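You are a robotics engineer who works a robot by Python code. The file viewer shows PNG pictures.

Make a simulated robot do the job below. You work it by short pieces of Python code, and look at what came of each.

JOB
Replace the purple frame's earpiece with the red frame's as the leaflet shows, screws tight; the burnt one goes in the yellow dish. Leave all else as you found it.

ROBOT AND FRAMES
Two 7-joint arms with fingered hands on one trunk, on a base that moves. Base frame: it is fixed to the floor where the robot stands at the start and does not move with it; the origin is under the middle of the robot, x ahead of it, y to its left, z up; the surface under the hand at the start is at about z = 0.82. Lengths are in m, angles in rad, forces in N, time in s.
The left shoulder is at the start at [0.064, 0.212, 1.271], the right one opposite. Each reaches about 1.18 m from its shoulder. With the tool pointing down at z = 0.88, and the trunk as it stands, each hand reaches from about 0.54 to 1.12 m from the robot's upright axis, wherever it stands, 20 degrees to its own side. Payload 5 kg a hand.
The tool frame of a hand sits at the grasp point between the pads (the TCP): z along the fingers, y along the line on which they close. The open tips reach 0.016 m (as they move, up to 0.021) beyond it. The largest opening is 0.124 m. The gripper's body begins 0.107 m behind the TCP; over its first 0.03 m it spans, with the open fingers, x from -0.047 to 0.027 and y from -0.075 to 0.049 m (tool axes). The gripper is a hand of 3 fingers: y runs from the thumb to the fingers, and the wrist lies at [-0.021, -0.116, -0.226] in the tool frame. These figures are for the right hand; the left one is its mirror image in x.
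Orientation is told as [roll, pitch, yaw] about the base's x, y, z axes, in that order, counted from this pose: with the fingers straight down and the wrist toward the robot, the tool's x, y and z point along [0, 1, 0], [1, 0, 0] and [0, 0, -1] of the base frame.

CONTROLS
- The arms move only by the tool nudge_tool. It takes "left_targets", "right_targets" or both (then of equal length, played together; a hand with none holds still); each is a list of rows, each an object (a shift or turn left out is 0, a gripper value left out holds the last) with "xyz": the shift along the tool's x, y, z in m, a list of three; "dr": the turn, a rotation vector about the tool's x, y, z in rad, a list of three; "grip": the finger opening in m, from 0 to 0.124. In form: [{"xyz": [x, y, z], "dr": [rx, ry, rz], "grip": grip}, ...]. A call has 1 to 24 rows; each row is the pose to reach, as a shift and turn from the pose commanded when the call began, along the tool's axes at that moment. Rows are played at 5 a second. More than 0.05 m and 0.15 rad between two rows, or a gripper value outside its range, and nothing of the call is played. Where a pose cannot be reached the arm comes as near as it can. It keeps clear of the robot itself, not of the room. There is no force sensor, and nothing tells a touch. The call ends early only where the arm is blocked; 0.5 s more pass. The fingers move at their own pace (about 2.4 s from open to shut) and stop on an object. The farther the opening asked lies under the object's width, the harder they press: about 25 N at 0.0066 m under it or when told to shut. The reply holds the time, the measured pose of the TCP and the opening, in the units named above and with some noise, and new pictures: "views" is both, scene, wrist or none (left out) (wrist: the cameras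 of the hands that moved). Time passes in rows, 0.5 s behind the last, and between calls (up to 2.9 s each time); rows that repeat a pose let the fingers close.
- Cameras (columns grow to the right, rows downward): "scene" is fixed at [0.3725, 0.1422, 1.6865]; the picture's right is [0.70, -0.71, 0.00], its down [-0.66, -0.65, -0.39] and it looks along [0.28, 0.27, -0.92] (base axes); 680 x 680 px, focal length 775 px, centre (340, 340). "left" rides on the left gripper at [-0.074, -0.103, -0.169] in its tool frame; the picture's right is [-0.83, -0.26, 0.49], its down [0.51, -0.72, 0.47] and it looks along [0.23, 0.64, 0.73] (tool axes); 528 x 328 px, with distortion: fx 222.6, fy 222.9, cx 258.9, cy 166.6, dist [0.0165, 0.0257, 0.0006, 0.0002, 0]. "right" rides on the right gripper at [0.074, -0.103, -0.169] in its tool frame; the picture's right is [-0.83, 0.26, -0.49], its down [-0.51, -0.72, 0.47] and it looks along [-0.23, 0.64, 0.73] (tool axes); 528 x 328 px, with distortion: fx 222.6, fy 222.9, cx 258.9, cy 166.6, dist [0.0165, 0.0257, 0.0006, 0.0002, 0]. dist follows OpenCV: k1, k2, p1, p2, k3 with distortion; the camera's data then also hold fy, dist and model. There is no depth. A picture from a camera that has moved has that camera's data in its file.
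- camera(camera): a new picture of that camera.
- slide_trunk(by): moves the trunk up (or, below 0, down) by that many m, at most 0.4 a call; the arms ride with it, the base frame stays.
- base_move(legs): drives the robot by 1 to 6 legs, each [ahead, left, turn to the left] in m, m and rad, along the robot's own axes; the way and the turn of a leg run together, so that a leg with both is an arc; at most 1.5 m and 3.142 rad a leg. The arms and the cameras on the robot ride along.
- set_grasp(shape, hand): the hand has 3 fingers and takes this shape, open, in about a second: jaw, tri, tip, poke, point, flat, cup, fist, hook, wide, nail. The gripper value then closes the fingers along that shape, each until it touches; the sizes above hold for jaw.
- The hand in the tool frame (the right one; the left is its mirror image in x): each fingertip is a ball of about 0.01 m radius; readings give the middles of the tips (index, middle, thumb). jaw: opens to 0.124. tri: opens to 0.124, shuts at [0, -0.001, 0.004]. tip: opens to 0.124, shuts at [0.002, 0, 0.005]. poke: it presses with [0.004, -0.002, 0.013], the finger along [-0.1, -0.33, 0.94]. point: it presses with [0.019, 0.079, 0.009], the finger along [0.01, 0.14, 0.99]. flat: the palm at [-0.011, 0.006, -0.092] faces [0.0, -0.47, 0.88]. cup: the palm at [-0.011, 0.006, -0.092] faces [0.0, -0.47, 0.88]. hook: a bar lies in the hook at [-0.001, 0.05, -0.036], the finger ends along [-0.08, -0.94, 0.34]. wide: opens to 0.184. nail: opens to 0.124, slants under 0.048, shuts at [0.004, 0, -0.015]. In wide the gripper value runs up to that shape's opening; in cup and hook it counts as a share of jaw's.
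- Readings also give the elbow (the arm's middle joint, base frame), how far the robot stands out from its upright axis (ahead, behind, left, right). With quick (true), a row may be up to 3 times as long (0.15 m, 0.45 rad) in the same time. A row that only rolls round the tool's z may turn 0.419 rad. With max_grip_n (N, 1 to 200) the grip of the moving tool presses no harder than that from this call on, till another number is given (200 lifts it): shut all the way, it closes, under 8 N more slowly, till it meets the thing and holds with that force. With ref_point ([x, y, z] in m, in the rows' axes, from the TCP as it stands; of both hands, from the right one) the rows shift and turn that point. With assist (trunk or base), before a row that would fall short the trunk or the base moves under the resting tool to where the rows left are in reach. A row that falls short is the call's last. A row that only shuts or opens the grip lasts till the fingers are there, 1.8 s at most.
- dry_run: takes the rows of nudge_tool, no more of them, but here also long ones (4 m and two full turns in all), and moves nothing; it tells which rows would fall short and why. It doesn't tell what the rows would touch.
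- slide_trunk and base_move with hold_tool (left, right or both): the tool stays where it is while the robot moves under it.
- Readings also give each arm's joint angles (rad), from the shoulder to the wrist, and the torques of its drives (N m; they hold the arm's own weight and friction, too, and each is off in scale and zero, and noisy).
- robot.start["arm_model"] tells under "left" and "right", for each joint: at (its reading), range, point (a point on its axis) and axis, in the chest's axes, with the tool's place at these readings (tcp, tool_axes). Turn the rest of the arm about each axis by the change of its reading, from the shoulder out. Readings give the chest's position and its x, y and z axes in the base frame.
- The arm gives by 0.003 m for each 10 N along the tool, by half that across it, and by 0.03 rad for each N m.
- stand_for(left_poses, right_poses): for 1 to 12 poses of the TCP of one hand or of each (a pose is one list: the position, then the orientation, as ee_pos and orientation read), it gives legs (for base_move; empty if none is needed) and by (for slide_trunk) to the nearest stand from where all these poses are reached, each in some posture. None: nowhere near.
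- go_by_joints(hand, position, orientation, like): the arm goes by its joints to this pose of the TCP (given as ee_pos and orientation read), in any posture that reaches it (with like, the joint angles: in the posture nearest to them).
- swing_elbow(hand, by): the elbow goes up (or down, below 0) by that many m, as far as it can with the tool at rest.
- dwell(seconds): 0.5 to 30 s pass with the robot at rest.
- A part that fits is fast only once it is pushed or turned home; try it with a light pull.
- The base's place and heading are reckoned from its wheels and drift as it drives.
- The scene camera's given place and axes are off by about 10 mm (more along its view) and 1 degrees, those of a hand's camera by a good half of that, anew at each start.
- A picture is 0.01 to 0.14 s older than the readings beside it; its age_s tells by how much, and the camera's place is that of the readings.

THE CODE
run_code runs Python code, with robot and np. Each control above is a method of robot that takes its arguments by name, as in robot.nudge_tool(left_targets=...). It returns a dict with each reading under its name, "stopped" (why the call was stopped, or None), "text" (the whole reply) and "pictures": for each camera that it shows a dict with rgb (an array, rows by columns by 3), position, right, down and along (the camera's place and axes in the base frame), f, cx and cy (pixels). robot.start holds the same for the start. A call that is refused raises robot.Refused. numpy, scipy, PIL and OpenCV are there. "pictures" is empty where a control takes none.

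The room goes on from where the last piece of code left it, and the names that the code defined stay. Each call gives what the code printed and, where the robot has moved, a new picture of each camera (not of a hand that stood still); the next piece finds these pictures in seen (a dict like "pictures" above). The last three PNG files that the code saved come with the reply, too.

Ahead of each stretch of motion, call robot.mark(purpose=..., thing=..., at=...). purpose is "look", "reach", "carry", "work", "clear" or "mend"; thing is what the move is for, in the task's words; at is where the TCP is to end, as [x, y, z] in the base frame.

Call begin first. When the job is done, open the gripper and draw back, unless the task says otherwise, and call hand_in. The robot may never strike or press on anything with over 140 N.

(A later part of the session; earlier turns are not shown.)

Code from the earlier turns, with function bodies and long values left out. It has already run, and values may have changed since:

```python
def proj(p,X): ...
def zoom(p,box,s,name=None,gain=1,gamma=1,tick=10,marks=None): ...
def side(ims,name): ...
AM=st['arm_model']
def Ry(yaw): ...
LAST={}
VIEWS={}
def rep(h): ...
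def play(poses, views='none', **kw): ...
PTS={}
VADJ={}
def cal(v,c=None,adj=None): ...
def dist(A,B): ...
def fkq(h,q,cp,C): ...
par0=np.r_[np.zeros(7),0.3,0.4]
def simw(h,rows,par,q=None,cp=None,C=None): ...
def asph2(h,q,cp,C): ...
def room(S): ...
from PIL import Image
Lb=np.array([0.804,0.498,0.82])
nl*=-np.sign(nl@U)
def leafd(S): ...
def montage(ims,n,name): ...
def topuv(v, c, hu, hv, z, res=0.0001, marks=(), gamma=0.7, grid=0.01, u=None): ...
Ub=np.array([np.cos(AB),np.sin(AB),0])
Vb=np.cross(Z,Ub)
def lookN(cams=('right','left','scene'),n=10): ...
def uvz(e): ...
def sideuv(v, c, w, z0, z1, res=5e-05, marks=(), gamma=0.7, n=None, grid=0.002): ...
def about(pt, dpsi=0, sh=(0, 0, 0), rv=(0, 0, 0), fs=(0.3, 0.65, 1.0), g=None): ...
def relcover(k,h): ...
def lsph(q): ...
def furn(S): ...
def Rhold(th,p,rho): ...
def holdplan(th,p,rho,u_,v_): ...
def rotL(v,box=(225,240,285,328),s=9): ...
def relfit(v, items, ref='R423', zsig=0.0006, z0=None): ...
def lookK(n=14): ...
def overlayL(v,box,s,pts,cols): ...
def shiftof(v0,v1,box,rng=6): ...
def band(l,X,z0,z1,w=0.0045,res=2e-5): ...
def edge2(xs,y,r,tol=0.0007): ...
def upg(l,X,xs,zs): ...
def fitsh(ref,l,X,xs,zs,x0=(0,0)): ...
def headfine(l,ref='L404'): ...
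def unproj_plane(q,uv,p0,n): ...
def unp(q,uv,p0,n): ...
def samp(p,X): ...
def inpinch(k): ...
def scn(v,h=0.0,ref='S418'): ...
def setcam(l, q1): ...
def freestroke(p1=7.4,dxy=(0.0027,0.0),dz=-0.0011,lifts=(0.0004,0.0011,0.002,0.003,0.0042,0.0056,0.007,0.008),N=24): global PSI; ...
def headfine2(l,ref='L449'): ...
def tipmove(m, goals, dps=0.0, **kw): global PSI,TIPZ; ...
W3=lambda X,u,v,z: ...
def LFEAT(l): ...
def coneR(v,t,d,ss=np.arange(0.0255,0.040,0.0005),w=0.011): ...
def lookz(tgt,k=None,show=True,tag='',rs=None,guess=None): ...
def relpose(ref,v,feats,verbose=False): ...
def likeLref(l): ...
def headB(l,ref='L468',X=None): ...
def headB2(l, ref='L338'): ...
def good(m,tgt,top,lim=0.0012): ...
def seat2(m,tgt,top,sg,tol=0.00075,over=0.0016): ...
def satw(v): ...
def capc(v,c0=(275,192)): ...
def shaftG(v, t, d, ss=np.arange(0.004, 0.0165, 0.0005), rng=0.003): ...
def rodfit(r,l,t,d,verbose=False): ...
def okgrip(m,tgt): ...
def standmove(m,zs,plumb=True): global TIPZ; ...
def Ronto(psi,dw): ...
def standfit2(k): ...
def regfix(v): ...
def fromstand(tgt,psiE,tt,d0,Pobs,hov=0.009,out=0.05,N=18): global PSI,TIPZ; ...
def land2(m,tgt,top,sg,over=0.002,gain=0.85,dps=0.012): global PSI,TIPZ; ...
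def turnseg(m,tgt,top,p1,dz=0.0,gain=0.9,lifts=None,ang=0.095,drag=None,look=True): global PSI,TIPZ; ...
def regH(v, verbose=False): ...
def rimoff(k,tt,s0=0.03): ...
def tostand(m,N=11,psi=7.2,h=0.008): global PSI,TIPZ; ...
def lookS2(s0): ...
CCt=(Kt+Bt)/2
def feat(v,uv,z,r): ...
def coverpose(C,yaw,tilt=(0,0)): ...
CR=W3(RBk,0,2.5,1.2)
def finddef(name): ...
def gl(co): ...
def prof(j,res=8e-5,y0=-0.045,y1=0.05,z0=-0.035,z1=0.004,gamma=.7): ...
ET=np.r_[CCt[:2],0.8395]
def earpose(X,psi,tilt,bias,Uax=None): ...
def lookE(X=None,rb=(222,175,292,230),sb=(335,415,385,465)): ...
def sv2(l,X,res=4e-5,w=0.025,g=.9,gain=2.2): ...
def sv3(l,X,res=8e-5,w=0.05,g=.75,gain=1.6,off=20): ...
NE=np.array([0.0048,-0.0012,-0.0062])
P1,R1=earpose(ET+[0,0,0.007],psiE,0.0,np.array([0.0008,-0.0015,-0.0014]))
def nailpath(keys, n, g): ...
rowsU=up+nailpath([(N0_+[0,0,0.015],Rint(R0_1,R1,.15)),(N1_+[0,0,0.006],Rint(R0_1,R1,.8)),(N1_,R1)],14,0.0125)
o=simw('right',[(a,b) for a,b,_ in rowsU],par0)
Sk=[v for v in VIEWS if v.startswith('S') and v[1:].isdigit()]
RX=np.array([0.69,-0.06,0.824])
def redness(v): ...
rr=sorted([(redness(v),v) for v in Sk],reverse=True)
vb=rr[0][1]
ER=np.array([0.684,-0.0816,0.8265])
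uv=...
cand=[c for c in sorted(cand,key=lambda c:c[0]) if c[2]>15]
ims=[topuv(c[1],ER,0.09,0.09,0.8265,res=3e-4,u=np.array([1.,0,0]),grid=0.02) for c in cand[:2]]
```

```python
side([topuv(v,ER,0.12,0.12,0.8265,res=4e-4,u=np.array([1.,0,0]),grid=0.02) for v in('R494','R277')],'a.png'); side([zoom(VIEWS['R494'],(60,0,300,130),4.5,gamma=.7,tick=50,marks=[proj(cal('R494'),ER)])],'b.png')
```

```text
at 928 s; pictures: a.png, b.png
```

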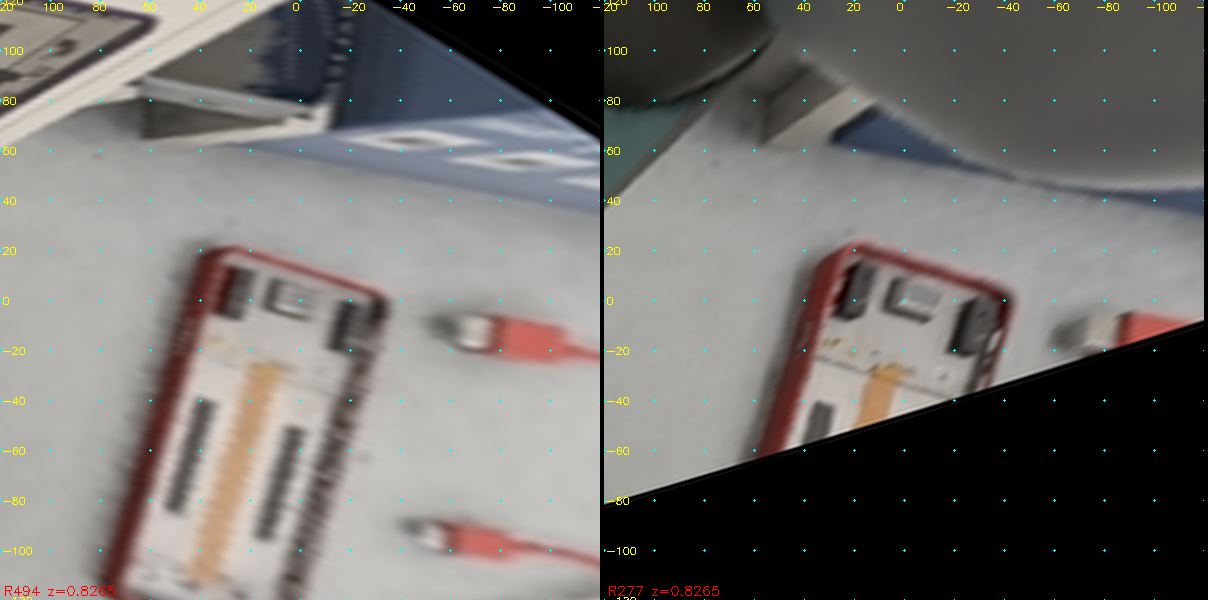

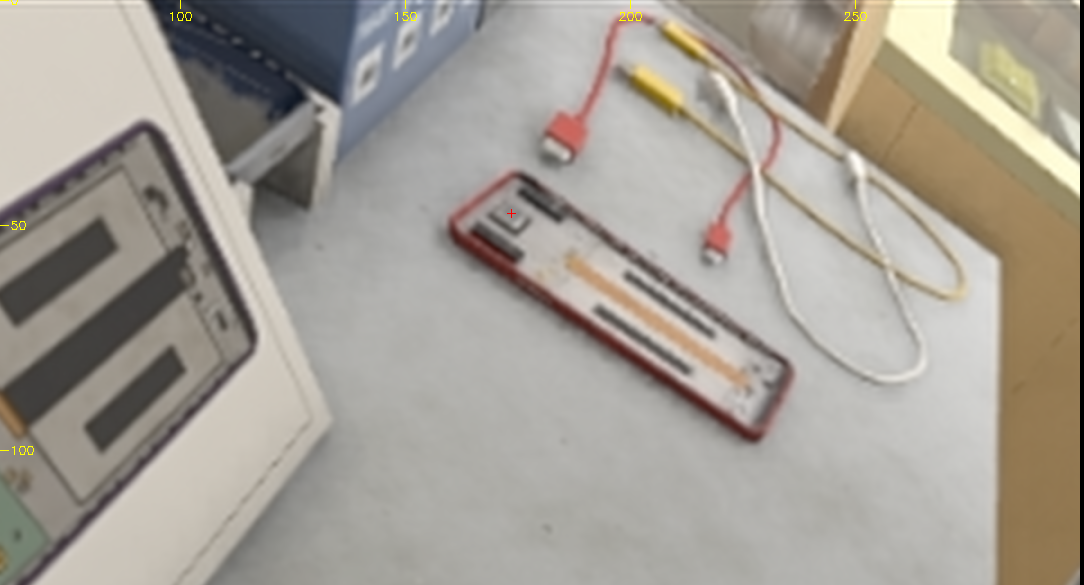

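```python
print(Lb,nl)
X=ER+0.056*Ub+[0,0,0.1]; cand=[]
for v,p in VIEWS.items():
    if p.get('cam') in('left','right') and 'fl' in p:
        q=cal(v); d_=X-q['position']
        if d_@q['along']<0.05: continue
        uv=proj(q,X)
        if 15<uv[0]<513 and 25<uv[1]<320:
            f=p['fl']; cand.append((int(((f[...,2]>1.35*f[...,0])&(f[...,2]>1.15*f[...,1])&(f[...,1]<1.35*f[...,0])).sum()),v,round(float(np.linalg.norm(d_)),2),np.round(uv).tolist()))
cand.sort(reverse=True); print(cand[:14])
montage([zoom(VIEWS[c[1]],(0,0,528,328),1.3,gamma=.7,tick=50,marks=proj(cal(c[1]),np.array([ER,X]))) for c in cand[:12:3]],2,'a.png')
```

```text
[0.804 0.498 0.82 ] [-0.8514  0.1505  0.5025]
[(2158, 'R318', 0.58, [242.0, 26.0]), (2018, 'R223', 0.5, [386.0, 295.0]), (1999, 'R319', 0.58, [256.0, 33.0]), (1549, 'L438', 0.49, [229.0, 56.0]), (1540, 'L440', 0.49, [231.0, 58.0]), (1536, 'L441', 0.49, [232.0, 58.0]), (1532, 'R522', 0.6, [318.0, 71.0]), (1488, 'L439', 0.49, [231.0, 57.0]), (1485, 'L437', 0.49, [235.0, 57.0]), (1481, 'L442', 0.49, [231.0, 58.0]), (1458, 'L444', 0.49, [231.0, 57.0]), (1445, 'L443', 0.49, [231.0, 57.0]), (1406, 'R523', 0.6, [327.0, 73.0]), (1080, 'R0', 0.4, [318.0, 217.0])]
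at 928 s; pictures: a.png
```

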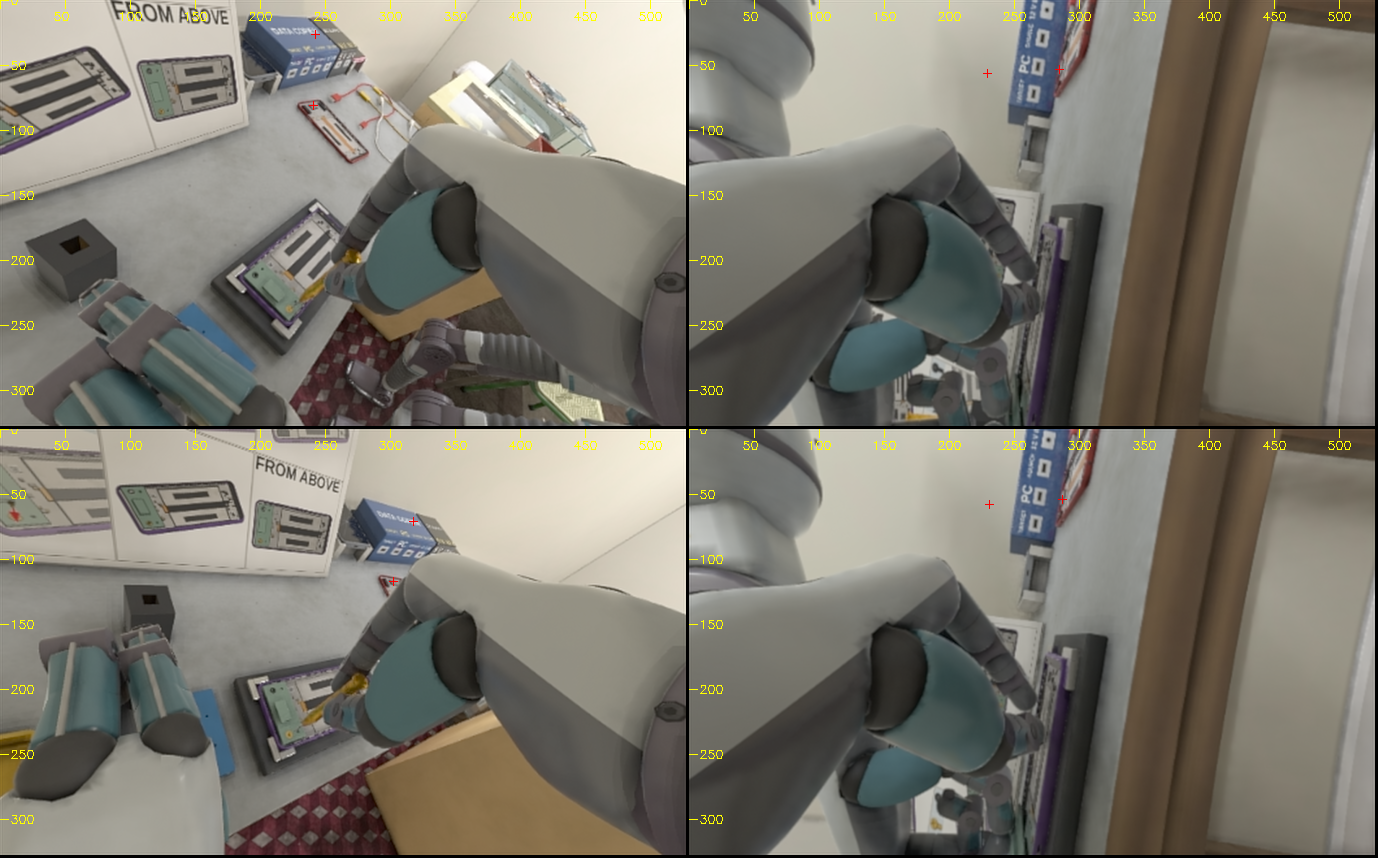

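```python
def seqsim(keys,q=None,start=None,verbose=True):
    cp=np.array(LAST['chest position']); C=np.array(LAST['chest axes']).T; q=np.array(LAST['right_joint angles']) if q is None else q; X0,p0=start; SL=asph2('left',np.array(LAST['left_joint angles']),cp,C)
    for nm,X,p in keys:
        n=int(max(np.linalg.norm(X-X0)/0.03,abs(p-p0)/0.11,2)); rr=[(X0+(X-X0)*f-Ry(p0+(p-p0)*f)@NE,Ry(p0+(p-p0)*f)) for f in np.arange(1,n+1)/n]
        o=simw('right',rr,par0,q=q); S=[asph2('right',a[:7],cp,C) for a in o]; q=o[-1,:7]
        if verbose: print(nm,np.round(o[-1,:8],2),'err %.3f'%o[:,8].max(),'room',np.min([room(s)[:3] for s in S],0),'leaf %.3f'%min(leafd(s) for s in S),'left %.3f'%min(dist(s,SL) for s in S),'el',np.round(fkq('right',q,cp,C)[2][3],2))
        X0,p0=X,p
    return q
DS=np.array([0.595,0.49,0.835])-0.003*Vb
for pr in (4.41,7.55):
    seqsim([('pocket',ET,6.06),('up',ET+[0,0,.04],6.06),('dish',DS+[0,0,.02],6.3),('dish',DS,6.3),('up',DS+[0,0,.05],6.3),('mid',np.array([.58,.2,.89]),(6.3+pr)/2),('red up',ER+[0,0,.05],pr),('red',ER,pr),('red up',ER+[0,0,.05],pr),('pocket',ET+[0,0,.02],6.06),('rest',CR+[0,0,.02],7.5)],start=(ET,7.63))
```

```text
pocket [ 1.72  0.01 -1.74  1.68 -2.47  1.69 -1.19  1.13] err 0.000 room [0.164 0.237 0.01 ] leaf 0.148 left 0.058 el [ 0.47 -0.15  1.13]
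up [ 1.77  0.01 -1.7   1.72 -2.42  1.72 -1.2   1.15] err 0.000 room [0.164 0.26  0.03 ] leaf 0.158 left 0.071 el [ 0.48 -0.15  1.15]
dish [ 1.75 -0.37 -1.72  1.13 -2.42  1.42 -1.52  1.15] err 0.000 room [-0.011  0.29   0.026] leaf 0.155 left 0.033 el [0.43 0.03 1.15]
dish [ 1.72 -0.37 -1.74  1.11 -2.44  1.4  -1.52  1.14] err 0.000 room [-0.011  0.32   0.006] leaf 0.145 left 0.028 el [0.43 0.03 1.14]
up [ 1.77 -0.36 -1.68  1.16 -2.41  1.46 -1.54  1.16] err 0.000 room [-0.011  0.321  0.031] leaf 0.158 left 0.052 el [0.43 0.02 1.16]
mid [ 1.78  0.04 -1.66  1.64 -2.18  2.01 -0.66  1.15] err 0.014 room [0.008 0.262 0.056] leaf 0.150 left 0.045 el [ 0.48 -0.16  1.15]
red up [ 1.94  0.38 -1.83  1.46 -1.71  1.92 -0.17  1.22] err 0.005 room [0.223 0.249 0.047] leaf 0.033 left 0.174 el [ 0.47 -0.32  1.22]
red [ 1.91  0.35 -1.91  1.41 -1.72  1.83 -0.17  1.21] err 0.000 room [ 0.417  0.244 -0.003] leaf 0.008 left 0.273 el [ 0.47 -0.31  1.21]
red up [ 1.99  0.36 -1.92  1.46 -1.65  1.86 -0.16  1.25] err 0.000 room [0.417 0.261 0.022] leaf 0.021 left 0.273 el [ 0.47 -0.32  1.25]
pocket [ 2.12 -0.12 -2.08  1.7  -2.11  1.39 -0.92  1.3 ] err 0.000 room [0.164 0.29  0.03 ] leaf 0.046 left 0.071 el [ 0.48 -0.09  1.3 ]
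rest [ 2.21 -0.16 -2.27  1.45 -1.65  0.28 -2.56  1.34] err 0.000 room [0.097 0.321 0.02 ] leaf 0.158 left 0.071 el [ 0.48 -0.08  1.34]
pocket [ 1.72  0.01 -1.74  1.68 -2.47  1.69 -1.19  1.13] err 0.000 room [0.164 0.237 0.01 ] leaf 0.148 left 0.058 el [ 0.47 -0.15  1.13]
up [ 1.77  0.01 -1.7   1.72 -2.42  1.72 -1.2   1.15] err 0.000 room [0.164 0.26  0.03 ] leaf 0.158 left 0.071 el [ 0.48 -0.15  1.15]
dish [ 1.75 -0.37 -1.72  1.13 -2.42  1.42 -1.52  1.15] err 0.000 room [-0.011  0.29   0.026] leaf 0.155 left 0.033 el [0.43 0.03 1.15]
dish [ 1.72 -0.37 -1.74  1.11 -2.44  1.4  -1.52  1.14] err 0.000 room [-0.011  0.32   0.006] leaf 0.145 left 0.028 el [0.43 0.03 1.14]
up [ 1.77 -0.36 -1.68  1.16 -2.41  1.46 -1.54  1.16] err 0.000 room [-0.011  0.321  0.031] leaf 0.158 left 0.052 el [0.43 0.02 1.16]
mid [ 1.86  0.38 -1.75  1.91 -2.36  1.06 -2.01  1.19] err 0.000 room [0.029 0.223 0.056] leaf 0.155 left 0.046 el [ 0.47 -0.32  1.19]
red up [ 1.8   0.79 -1.62  1.61 -1.38  0.8  -3.    1.19] err 0.582 room [0.311 0.192 0.053] leaf 0.014 left 0.256 el [ 0.37 -0.49  1.19]
red [ 1.64  0.76 -1.47  1.56 -1.47  0.85 -3.    1.14] err 0.610 room [0.522 0.143 0.02 ] leaf -0.014 left 0.273 el [ 0.36 -0.49  1.13]
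red up [ 1.62  0.78 -1.37  1.6  -1.51  0.94 -3.    1.14] err 0.593 room [0.522 0.151 0.04 ] leaf -0.002 left 0.273 el [ 0.36 -0.49  1.14]
pocket [ 1.6   0.02 -1.58  1.7  -2.59  1.8  -1.32  1.08] err 0.369 room [0.164 0.14  0.03 ] leaf 0.036 left 0.071 el [ 0.45 -0.15  1.08]
rest [ 1.82  0.03 -1.76  1.45 -1.96  0.74 -2.78  1.17] err 0.000 room [0.097 0.218 0.02 ] leaf 0.158 left 0.071 el [ 0.48 -0.16  1.17]
at 928 s; pictures: none, as the robot has not moved
```

```python
robot.mark(purpose='mend',thing='burnt earpiece',at=[float(v) for v in P1])
play({'right':rowsU}); rep('right')
PTS['pink']=W3(CCt,24,-10,-0.2)
k,P,R=lookN(n=14); VADJ['L%d'%k]=VADJ['L538'].copy(); print(LAST['right_fingertips'],LAST['right_finger_gap'],'nails-earpiece top',uvz(P+R@NE-ET))
side([zoom(VIEWS['R%d'%k],(205,160,315,260),7,gamma=.7)],'a.png')
Image.fromarray(topuv('R%d'%k,ET,0.036,0.03,0.8395,res=8e-5,u=Ub,grid=0.005,gamma=.6)).save('b.png')
Image.fromarray(sideuv('L%d'%k,ET,0.028,-0.008,0.024,res=5e-5,grid=0.002,gamma=.6)).save('c.png')
```

```text
right t 932.7 pos [0.5568 0.2849 0.842 ] ori [0.004, -0.005, -0.223] err mm [ 0.7 -0.3  0.3] rot mrad [ 4.  1. -1.] gap 0.0132 elbow [0.4731, -0.1524, 1.1298] 
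   q [1.731, 0.012, -1.726, 1.696, -2.471, 1.698, -1.192] tau [38.42, -4.85, 18.69, 2.38, -0.9, 0.64, 0.19] stopped None
R541 ['hole1', 'hole2', 'sp4', 'sp5', 'sp6'] n 5 rms 0.02 [ 1.1  2.5 -2.3 -0.1  0.   0.1]
541 true-cmd [ 1.8  1.2 -2.4] rot [ 3. -0. -1.]
[[0.0051, 0.0168, -0.0141], [-0.0125, -0.0039, -0.0567], [0.0027, -0.0163, -0.0155]] 0.0132 nails-earpiece top [0.49 2.81 6.  ]
at 933 s; pictures: scene, right, a.png, b.png, c.png
```

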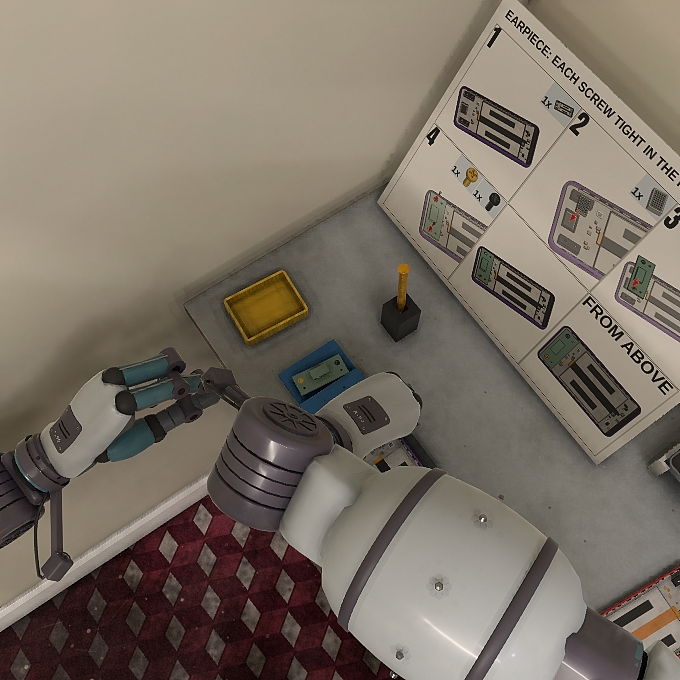

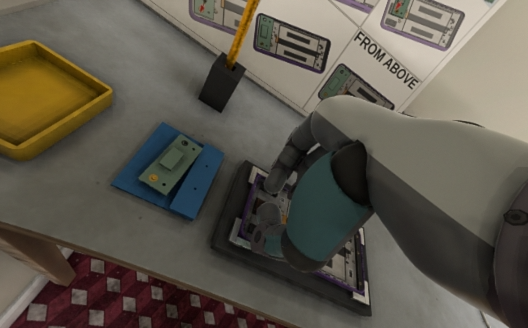

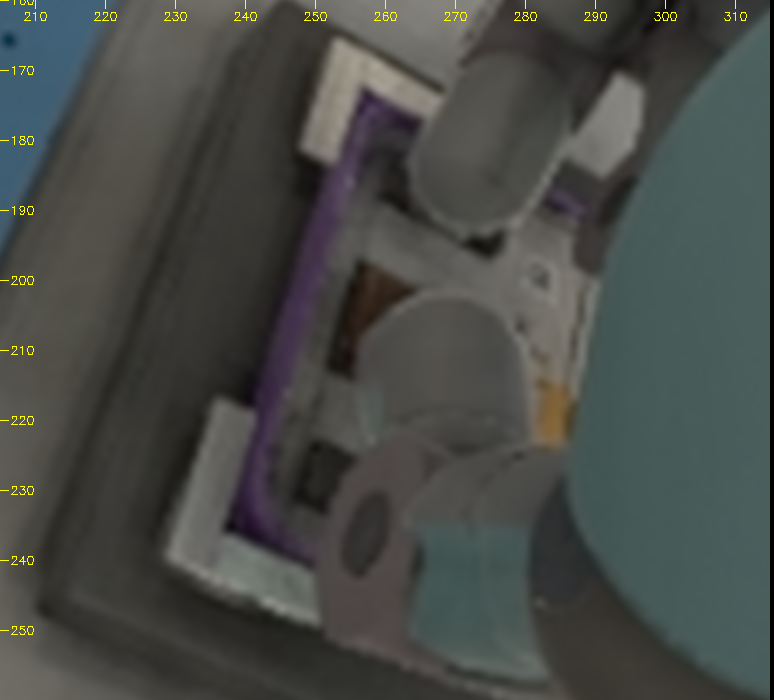

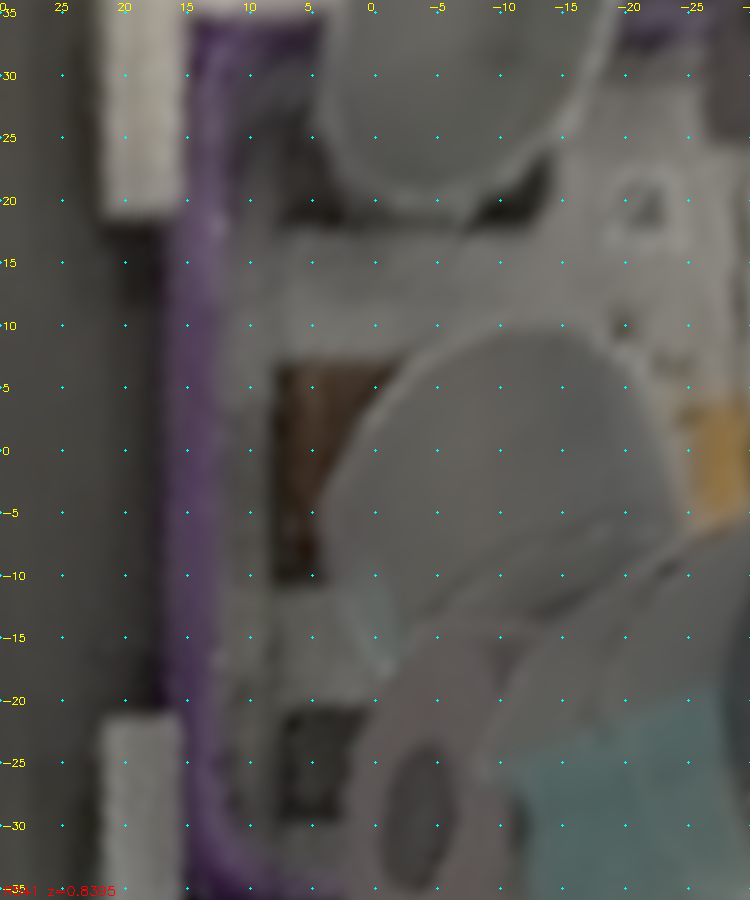

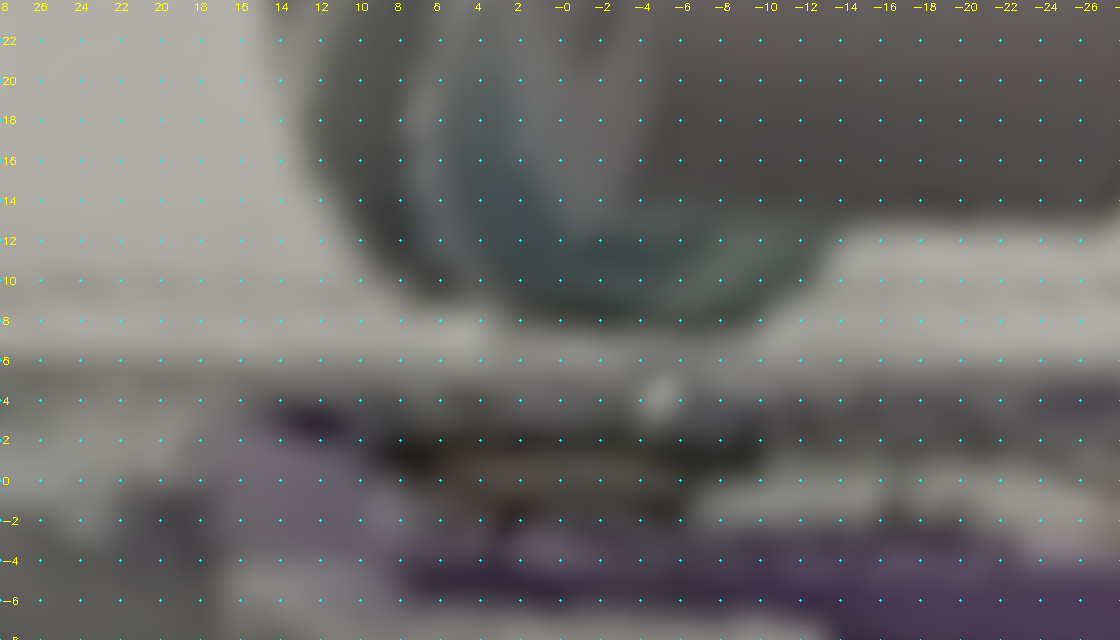

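```python
NE=np.array([0.0039,0.0005,-0.0050])
rows=about(NE,0,(-1.0,-1.3,-8.0),fs=(0.25,0.55,0.85,1.0),g=0.0093)
robot.mark(purpose='reach',thing='burnt earpiece',at=[float(v) for v in rows[-1][0]])
play({'right':rows}); rep('right')
def lookE2(X=None,z=None):
    X=ET if X is None else X
    k,P,R=lookN(n=14); VADJ['L%d'%k]=VADJ['L538'].copy(); print(LAST['right_fingertips'],LAST['right_finger_gap'],'nails-earpiece top',uvz(P+R@NE-X))
    Image.fromarray(topuv('R%d'%k,X,0.026,0.022,X[2] if z is None else z,res=6e-5,u=Ub,grid=0.002,gamma=.6)).save('b.png')
    Image.fromarray(sideuv('L%d'%k,X,0.028,-0.008,0.02,res=5e-5,grid=0.002,gamma=.6)).save('c.png'); return k,P,R
k,P,R=lookE2()
```

```text
right t 933.9 pos [0.5564 0.2833 0.8341] ori [0.002, -0.008, -0.223] err mm [ 1.6 -0.8  0.4] rot mrad [ 2. -2. -1.] gap 0.009 elbow [0.4698, -0.1509, 1.1245] 
   q [1.724, 0.012, -1.737, 1.691, -2.478, 1.689, -1.19] tau [38.81, -4.93, 17.03, 3.38, -0.92, 0.59, 0.36] stopped None
R542 ['hole1', 'hole2', 'sp4', 'sp5', 'sp6'] n 5 rms 0.04 [ 1.1  2.1 -2.3 -0.2  0.2  0.4]
542 true-cmd [ 2.5  0.3 -2.2] rot [2. 1. 1.]
[[0.0062, 0.014, -0.0148], [-0.0125, -0.0039, -0.0567], [0.0034, -0.0152, -0.0153]] 0.009 nails-earpiece top [ 1.95 -0.19 -2.95]
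at 934 s; pictures: scene, right, b.png, c.png
```

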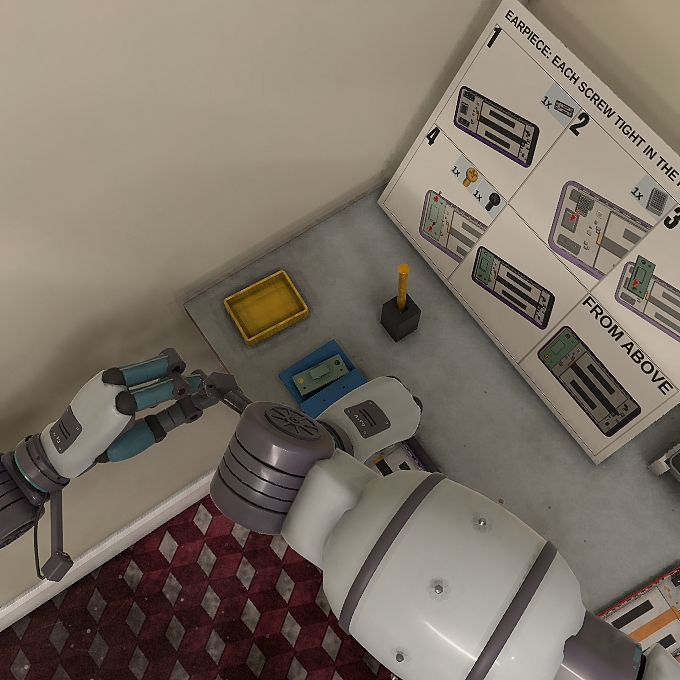

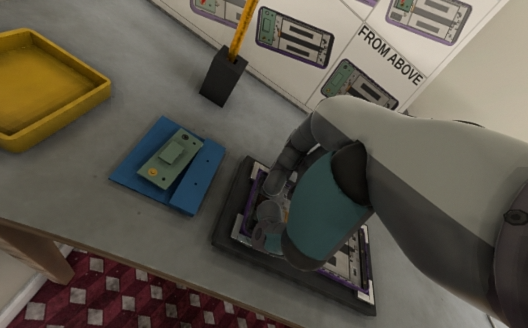

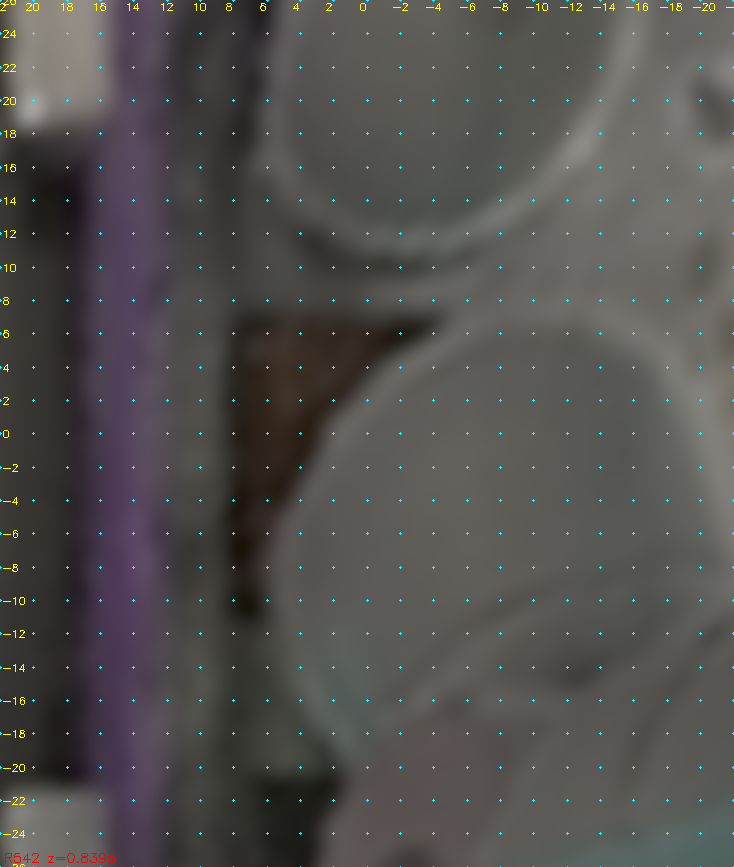

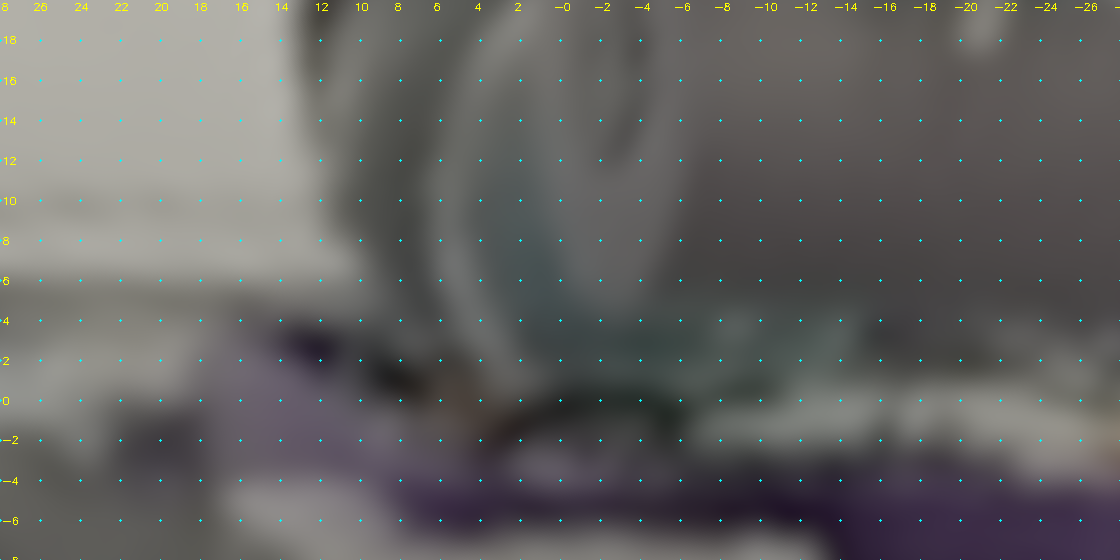

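```python
NE=np.array([0.0039,0.0005,-0.0085])
rows=about(NE,0,(0.4,0.0,-2.8),fs=(0.55,1.0))
play({'right':rows}); rep('right')
k,P,R=lookE2()
```

```text
right t 934.6 pos [0.5571 0.2832 0.8334] ori [0.004, -0.009, -0.222] err mm [ 1.9 -0.8  2.5] rot mrad [ 3. -3. -0.] gap 0.0095 elbow [0.4698, -0.1509, 1.1245] 
   q [1.723, 0.012, -1.738, 1.691, -2.484, 1.689, -1.187] tau [36.11, -3.4, 15.51, 3.79, 0.03, 0.21, 0.15] stopped None
R543 ['hole1', 'hole2', 'sp4', 'sp5', 'sp6', 'pinb'] n 6 rms 0.10 [ 0.   2.2 -2.6 -0.1  0.1 -0.1]
543 true-cmd [ 2.1  0.5 -0.1] rot [ 3. -4. -0.]
[[0.0062, 0.014, -0.0148], [-0.0125, -0.0039, -0.0567], [0.0034, -0.0152, -0.0153]] 0.0095 nails-earpiece top [ 1.83 -0.08 -0.2 ]
at 935 s; pictures: scene, b.png, c.png
```

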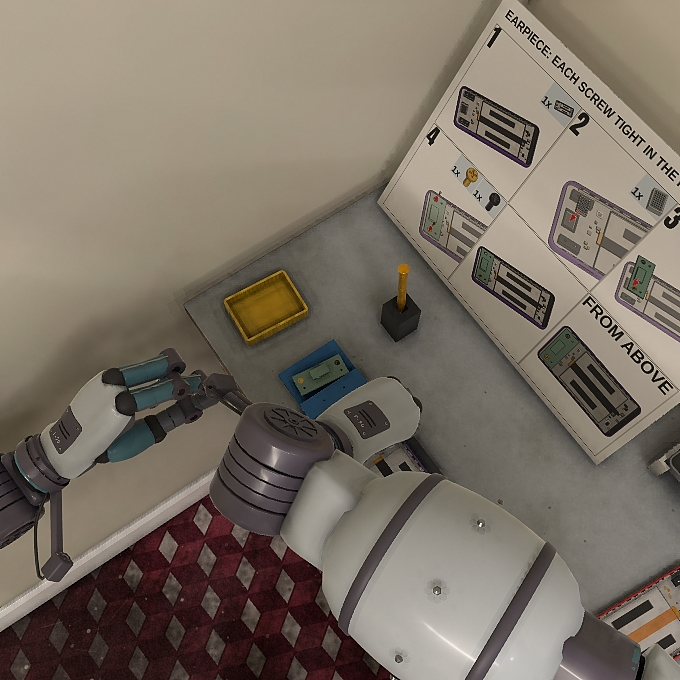

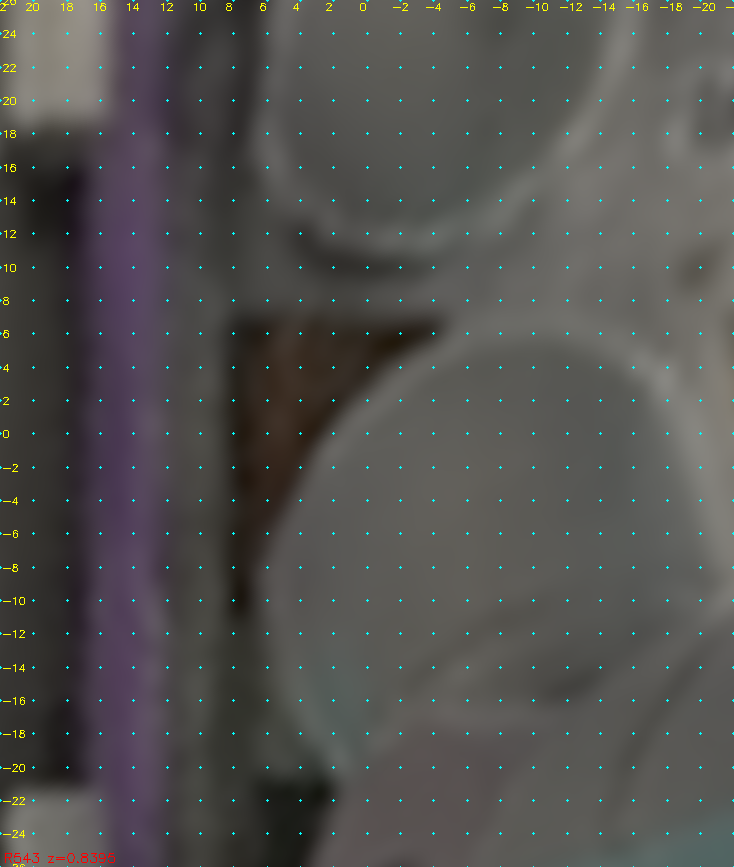

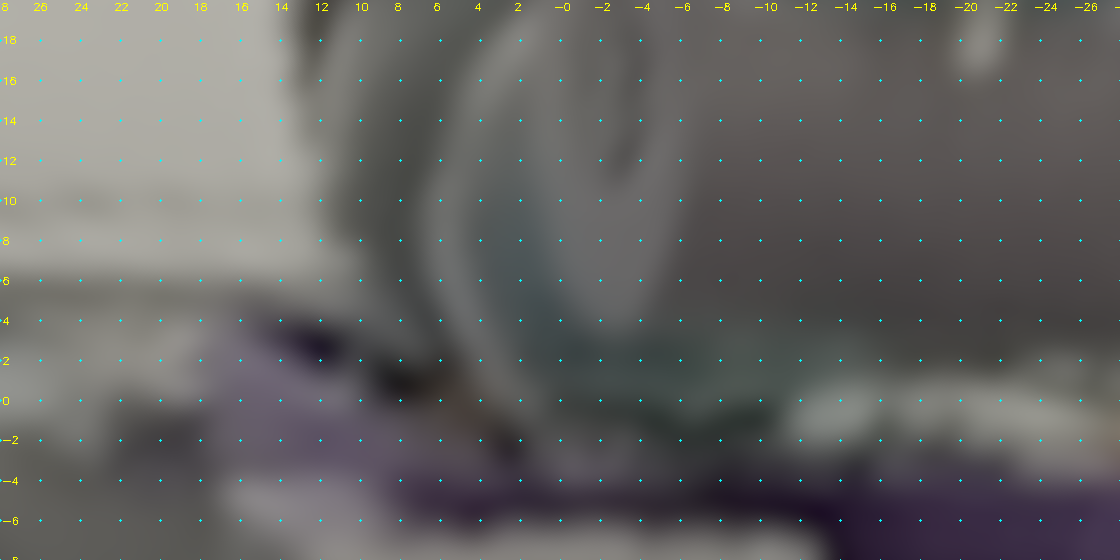

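```python
for nm,box in dict(index=(262,178,284,197),indexmid=(268,158,292,176),thumb=(255,198,282,215),thumbIP=(250,222,266,246),palm=(285,205,300,240),bracket=(232,215,244,242),wall=(246,185,256,210),rest=(140,160,200,200)).items(): print(nm,shiftof('R542','R543',box,rng=3))
for nm,box in dict(ref=(388,232,420,246),).items(): print(nm,shiftof('L542','L543',box,rng=3))
montage([zoom(VIEWS['R%d'%j],(245,178,290,223),14,gamma=.5) for j in (542,543)]+[zoom(VIEWS['L%d'%j],(380,200,425,245),14,gamma=.55) for j in (542,543)],2,'a.png')
```

```text
index (array([ 0.14, -0.49]), np.float64(0.973))
indexmid (array([ 0.03, -0.47]), np.float64(0.993))
thumb (array([-0.02,  0.27]), np.float64(0.989))
thumbIP (array([ 0.07, -0.12]), np.float64(0.961))
palm (array([ 0.12, -0.1 ]), np.float64(0.983))
bracket (array([ 0.69, -0.29]), np.float64(0.967))
wall (array([ 0.7 , -0.87]), np.float64(0.954))
rest (array([ 0.37, -0.13]), np.float64(0.995))
ref (array([-0.56,  0.02]), np.float64(0.988))
at 935 s; pictures: a.png
```

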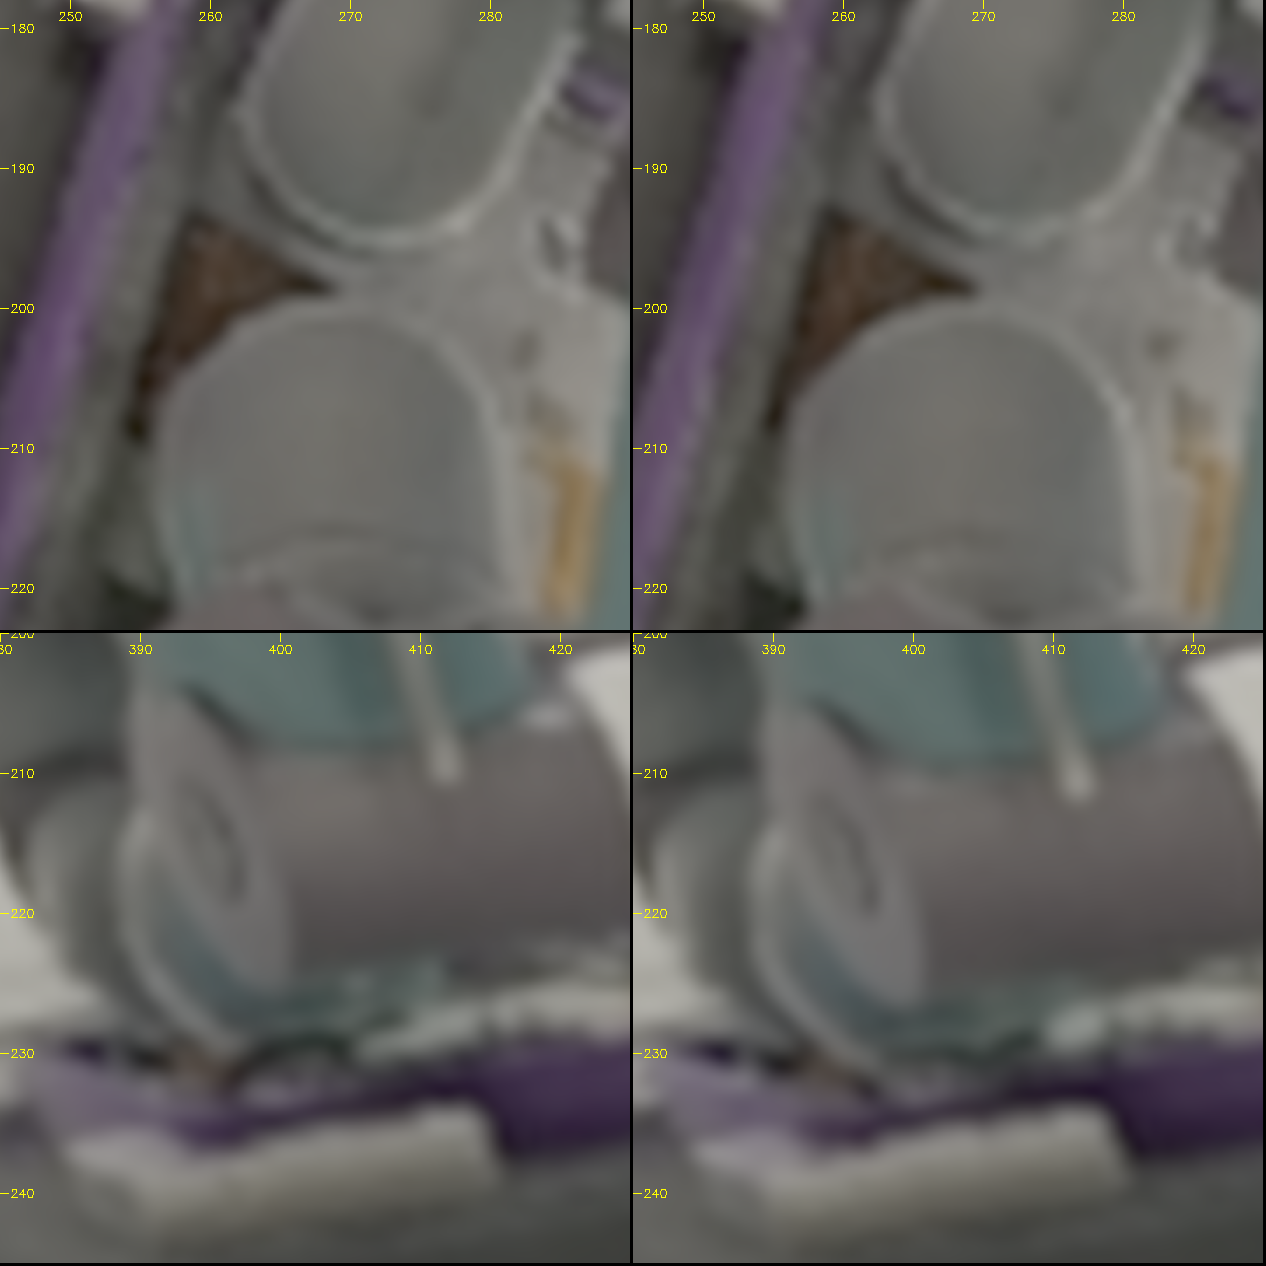

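```python
r0=about(NE,0,(-0.6,0.0,0.0),fs=(1.0,))[0]
play({'right':[(r0[0],r0[1],0.0)]*4},max_grip_n=5); rep('right')
k,P,R=lookE2()
montage([zoom(VIEWS['R%d'%j],(245,178,290,223),14,gamma=.5) for j in (543,k)]+[zoom(VIEWS['L%d'%j],(380,200,425,245),14,gamma=.55) for j in (543,k)],2,'a.png')
```

```text
right t 936.5 pos [0.5577 0.2822 0.8317] ori [0.003, -0.007, -0.224] err mm [ 3.1 -1.9  0.8] rot mrad [ 3. -1. -2.] gap 0.0014 elbow [0.4698, -0.1509, 1.1245] 
   q [1.723, 0.014, -1.737, 1.691, -2.482, 1.689, -1.189] tau [34.25, -6.62, 15.71, 4.94, 0.62, 0.06, 0.11] stopped None
R544 ['hole1', 'hole2', 'sp4', 'sp5', 'sp6'] n 5 rms 0.03 [ 0.4  2.5 -2.6 -0.2  0.1  0.4]
544 true-cmd [ 3.6  0.  -0.8] rot [ 2. -1. -1.]
[[0.0067, 0.0113, -0.0145], [-0.0135, -0.0033, -0.0684], [0.0031, -0.0081, -0.018]] 0.0014 nails-earpiece top [ 2.87 -0.25 -0.9 ]
at 937 s; pictures: scene, right, b.png, c.png, a.png
```

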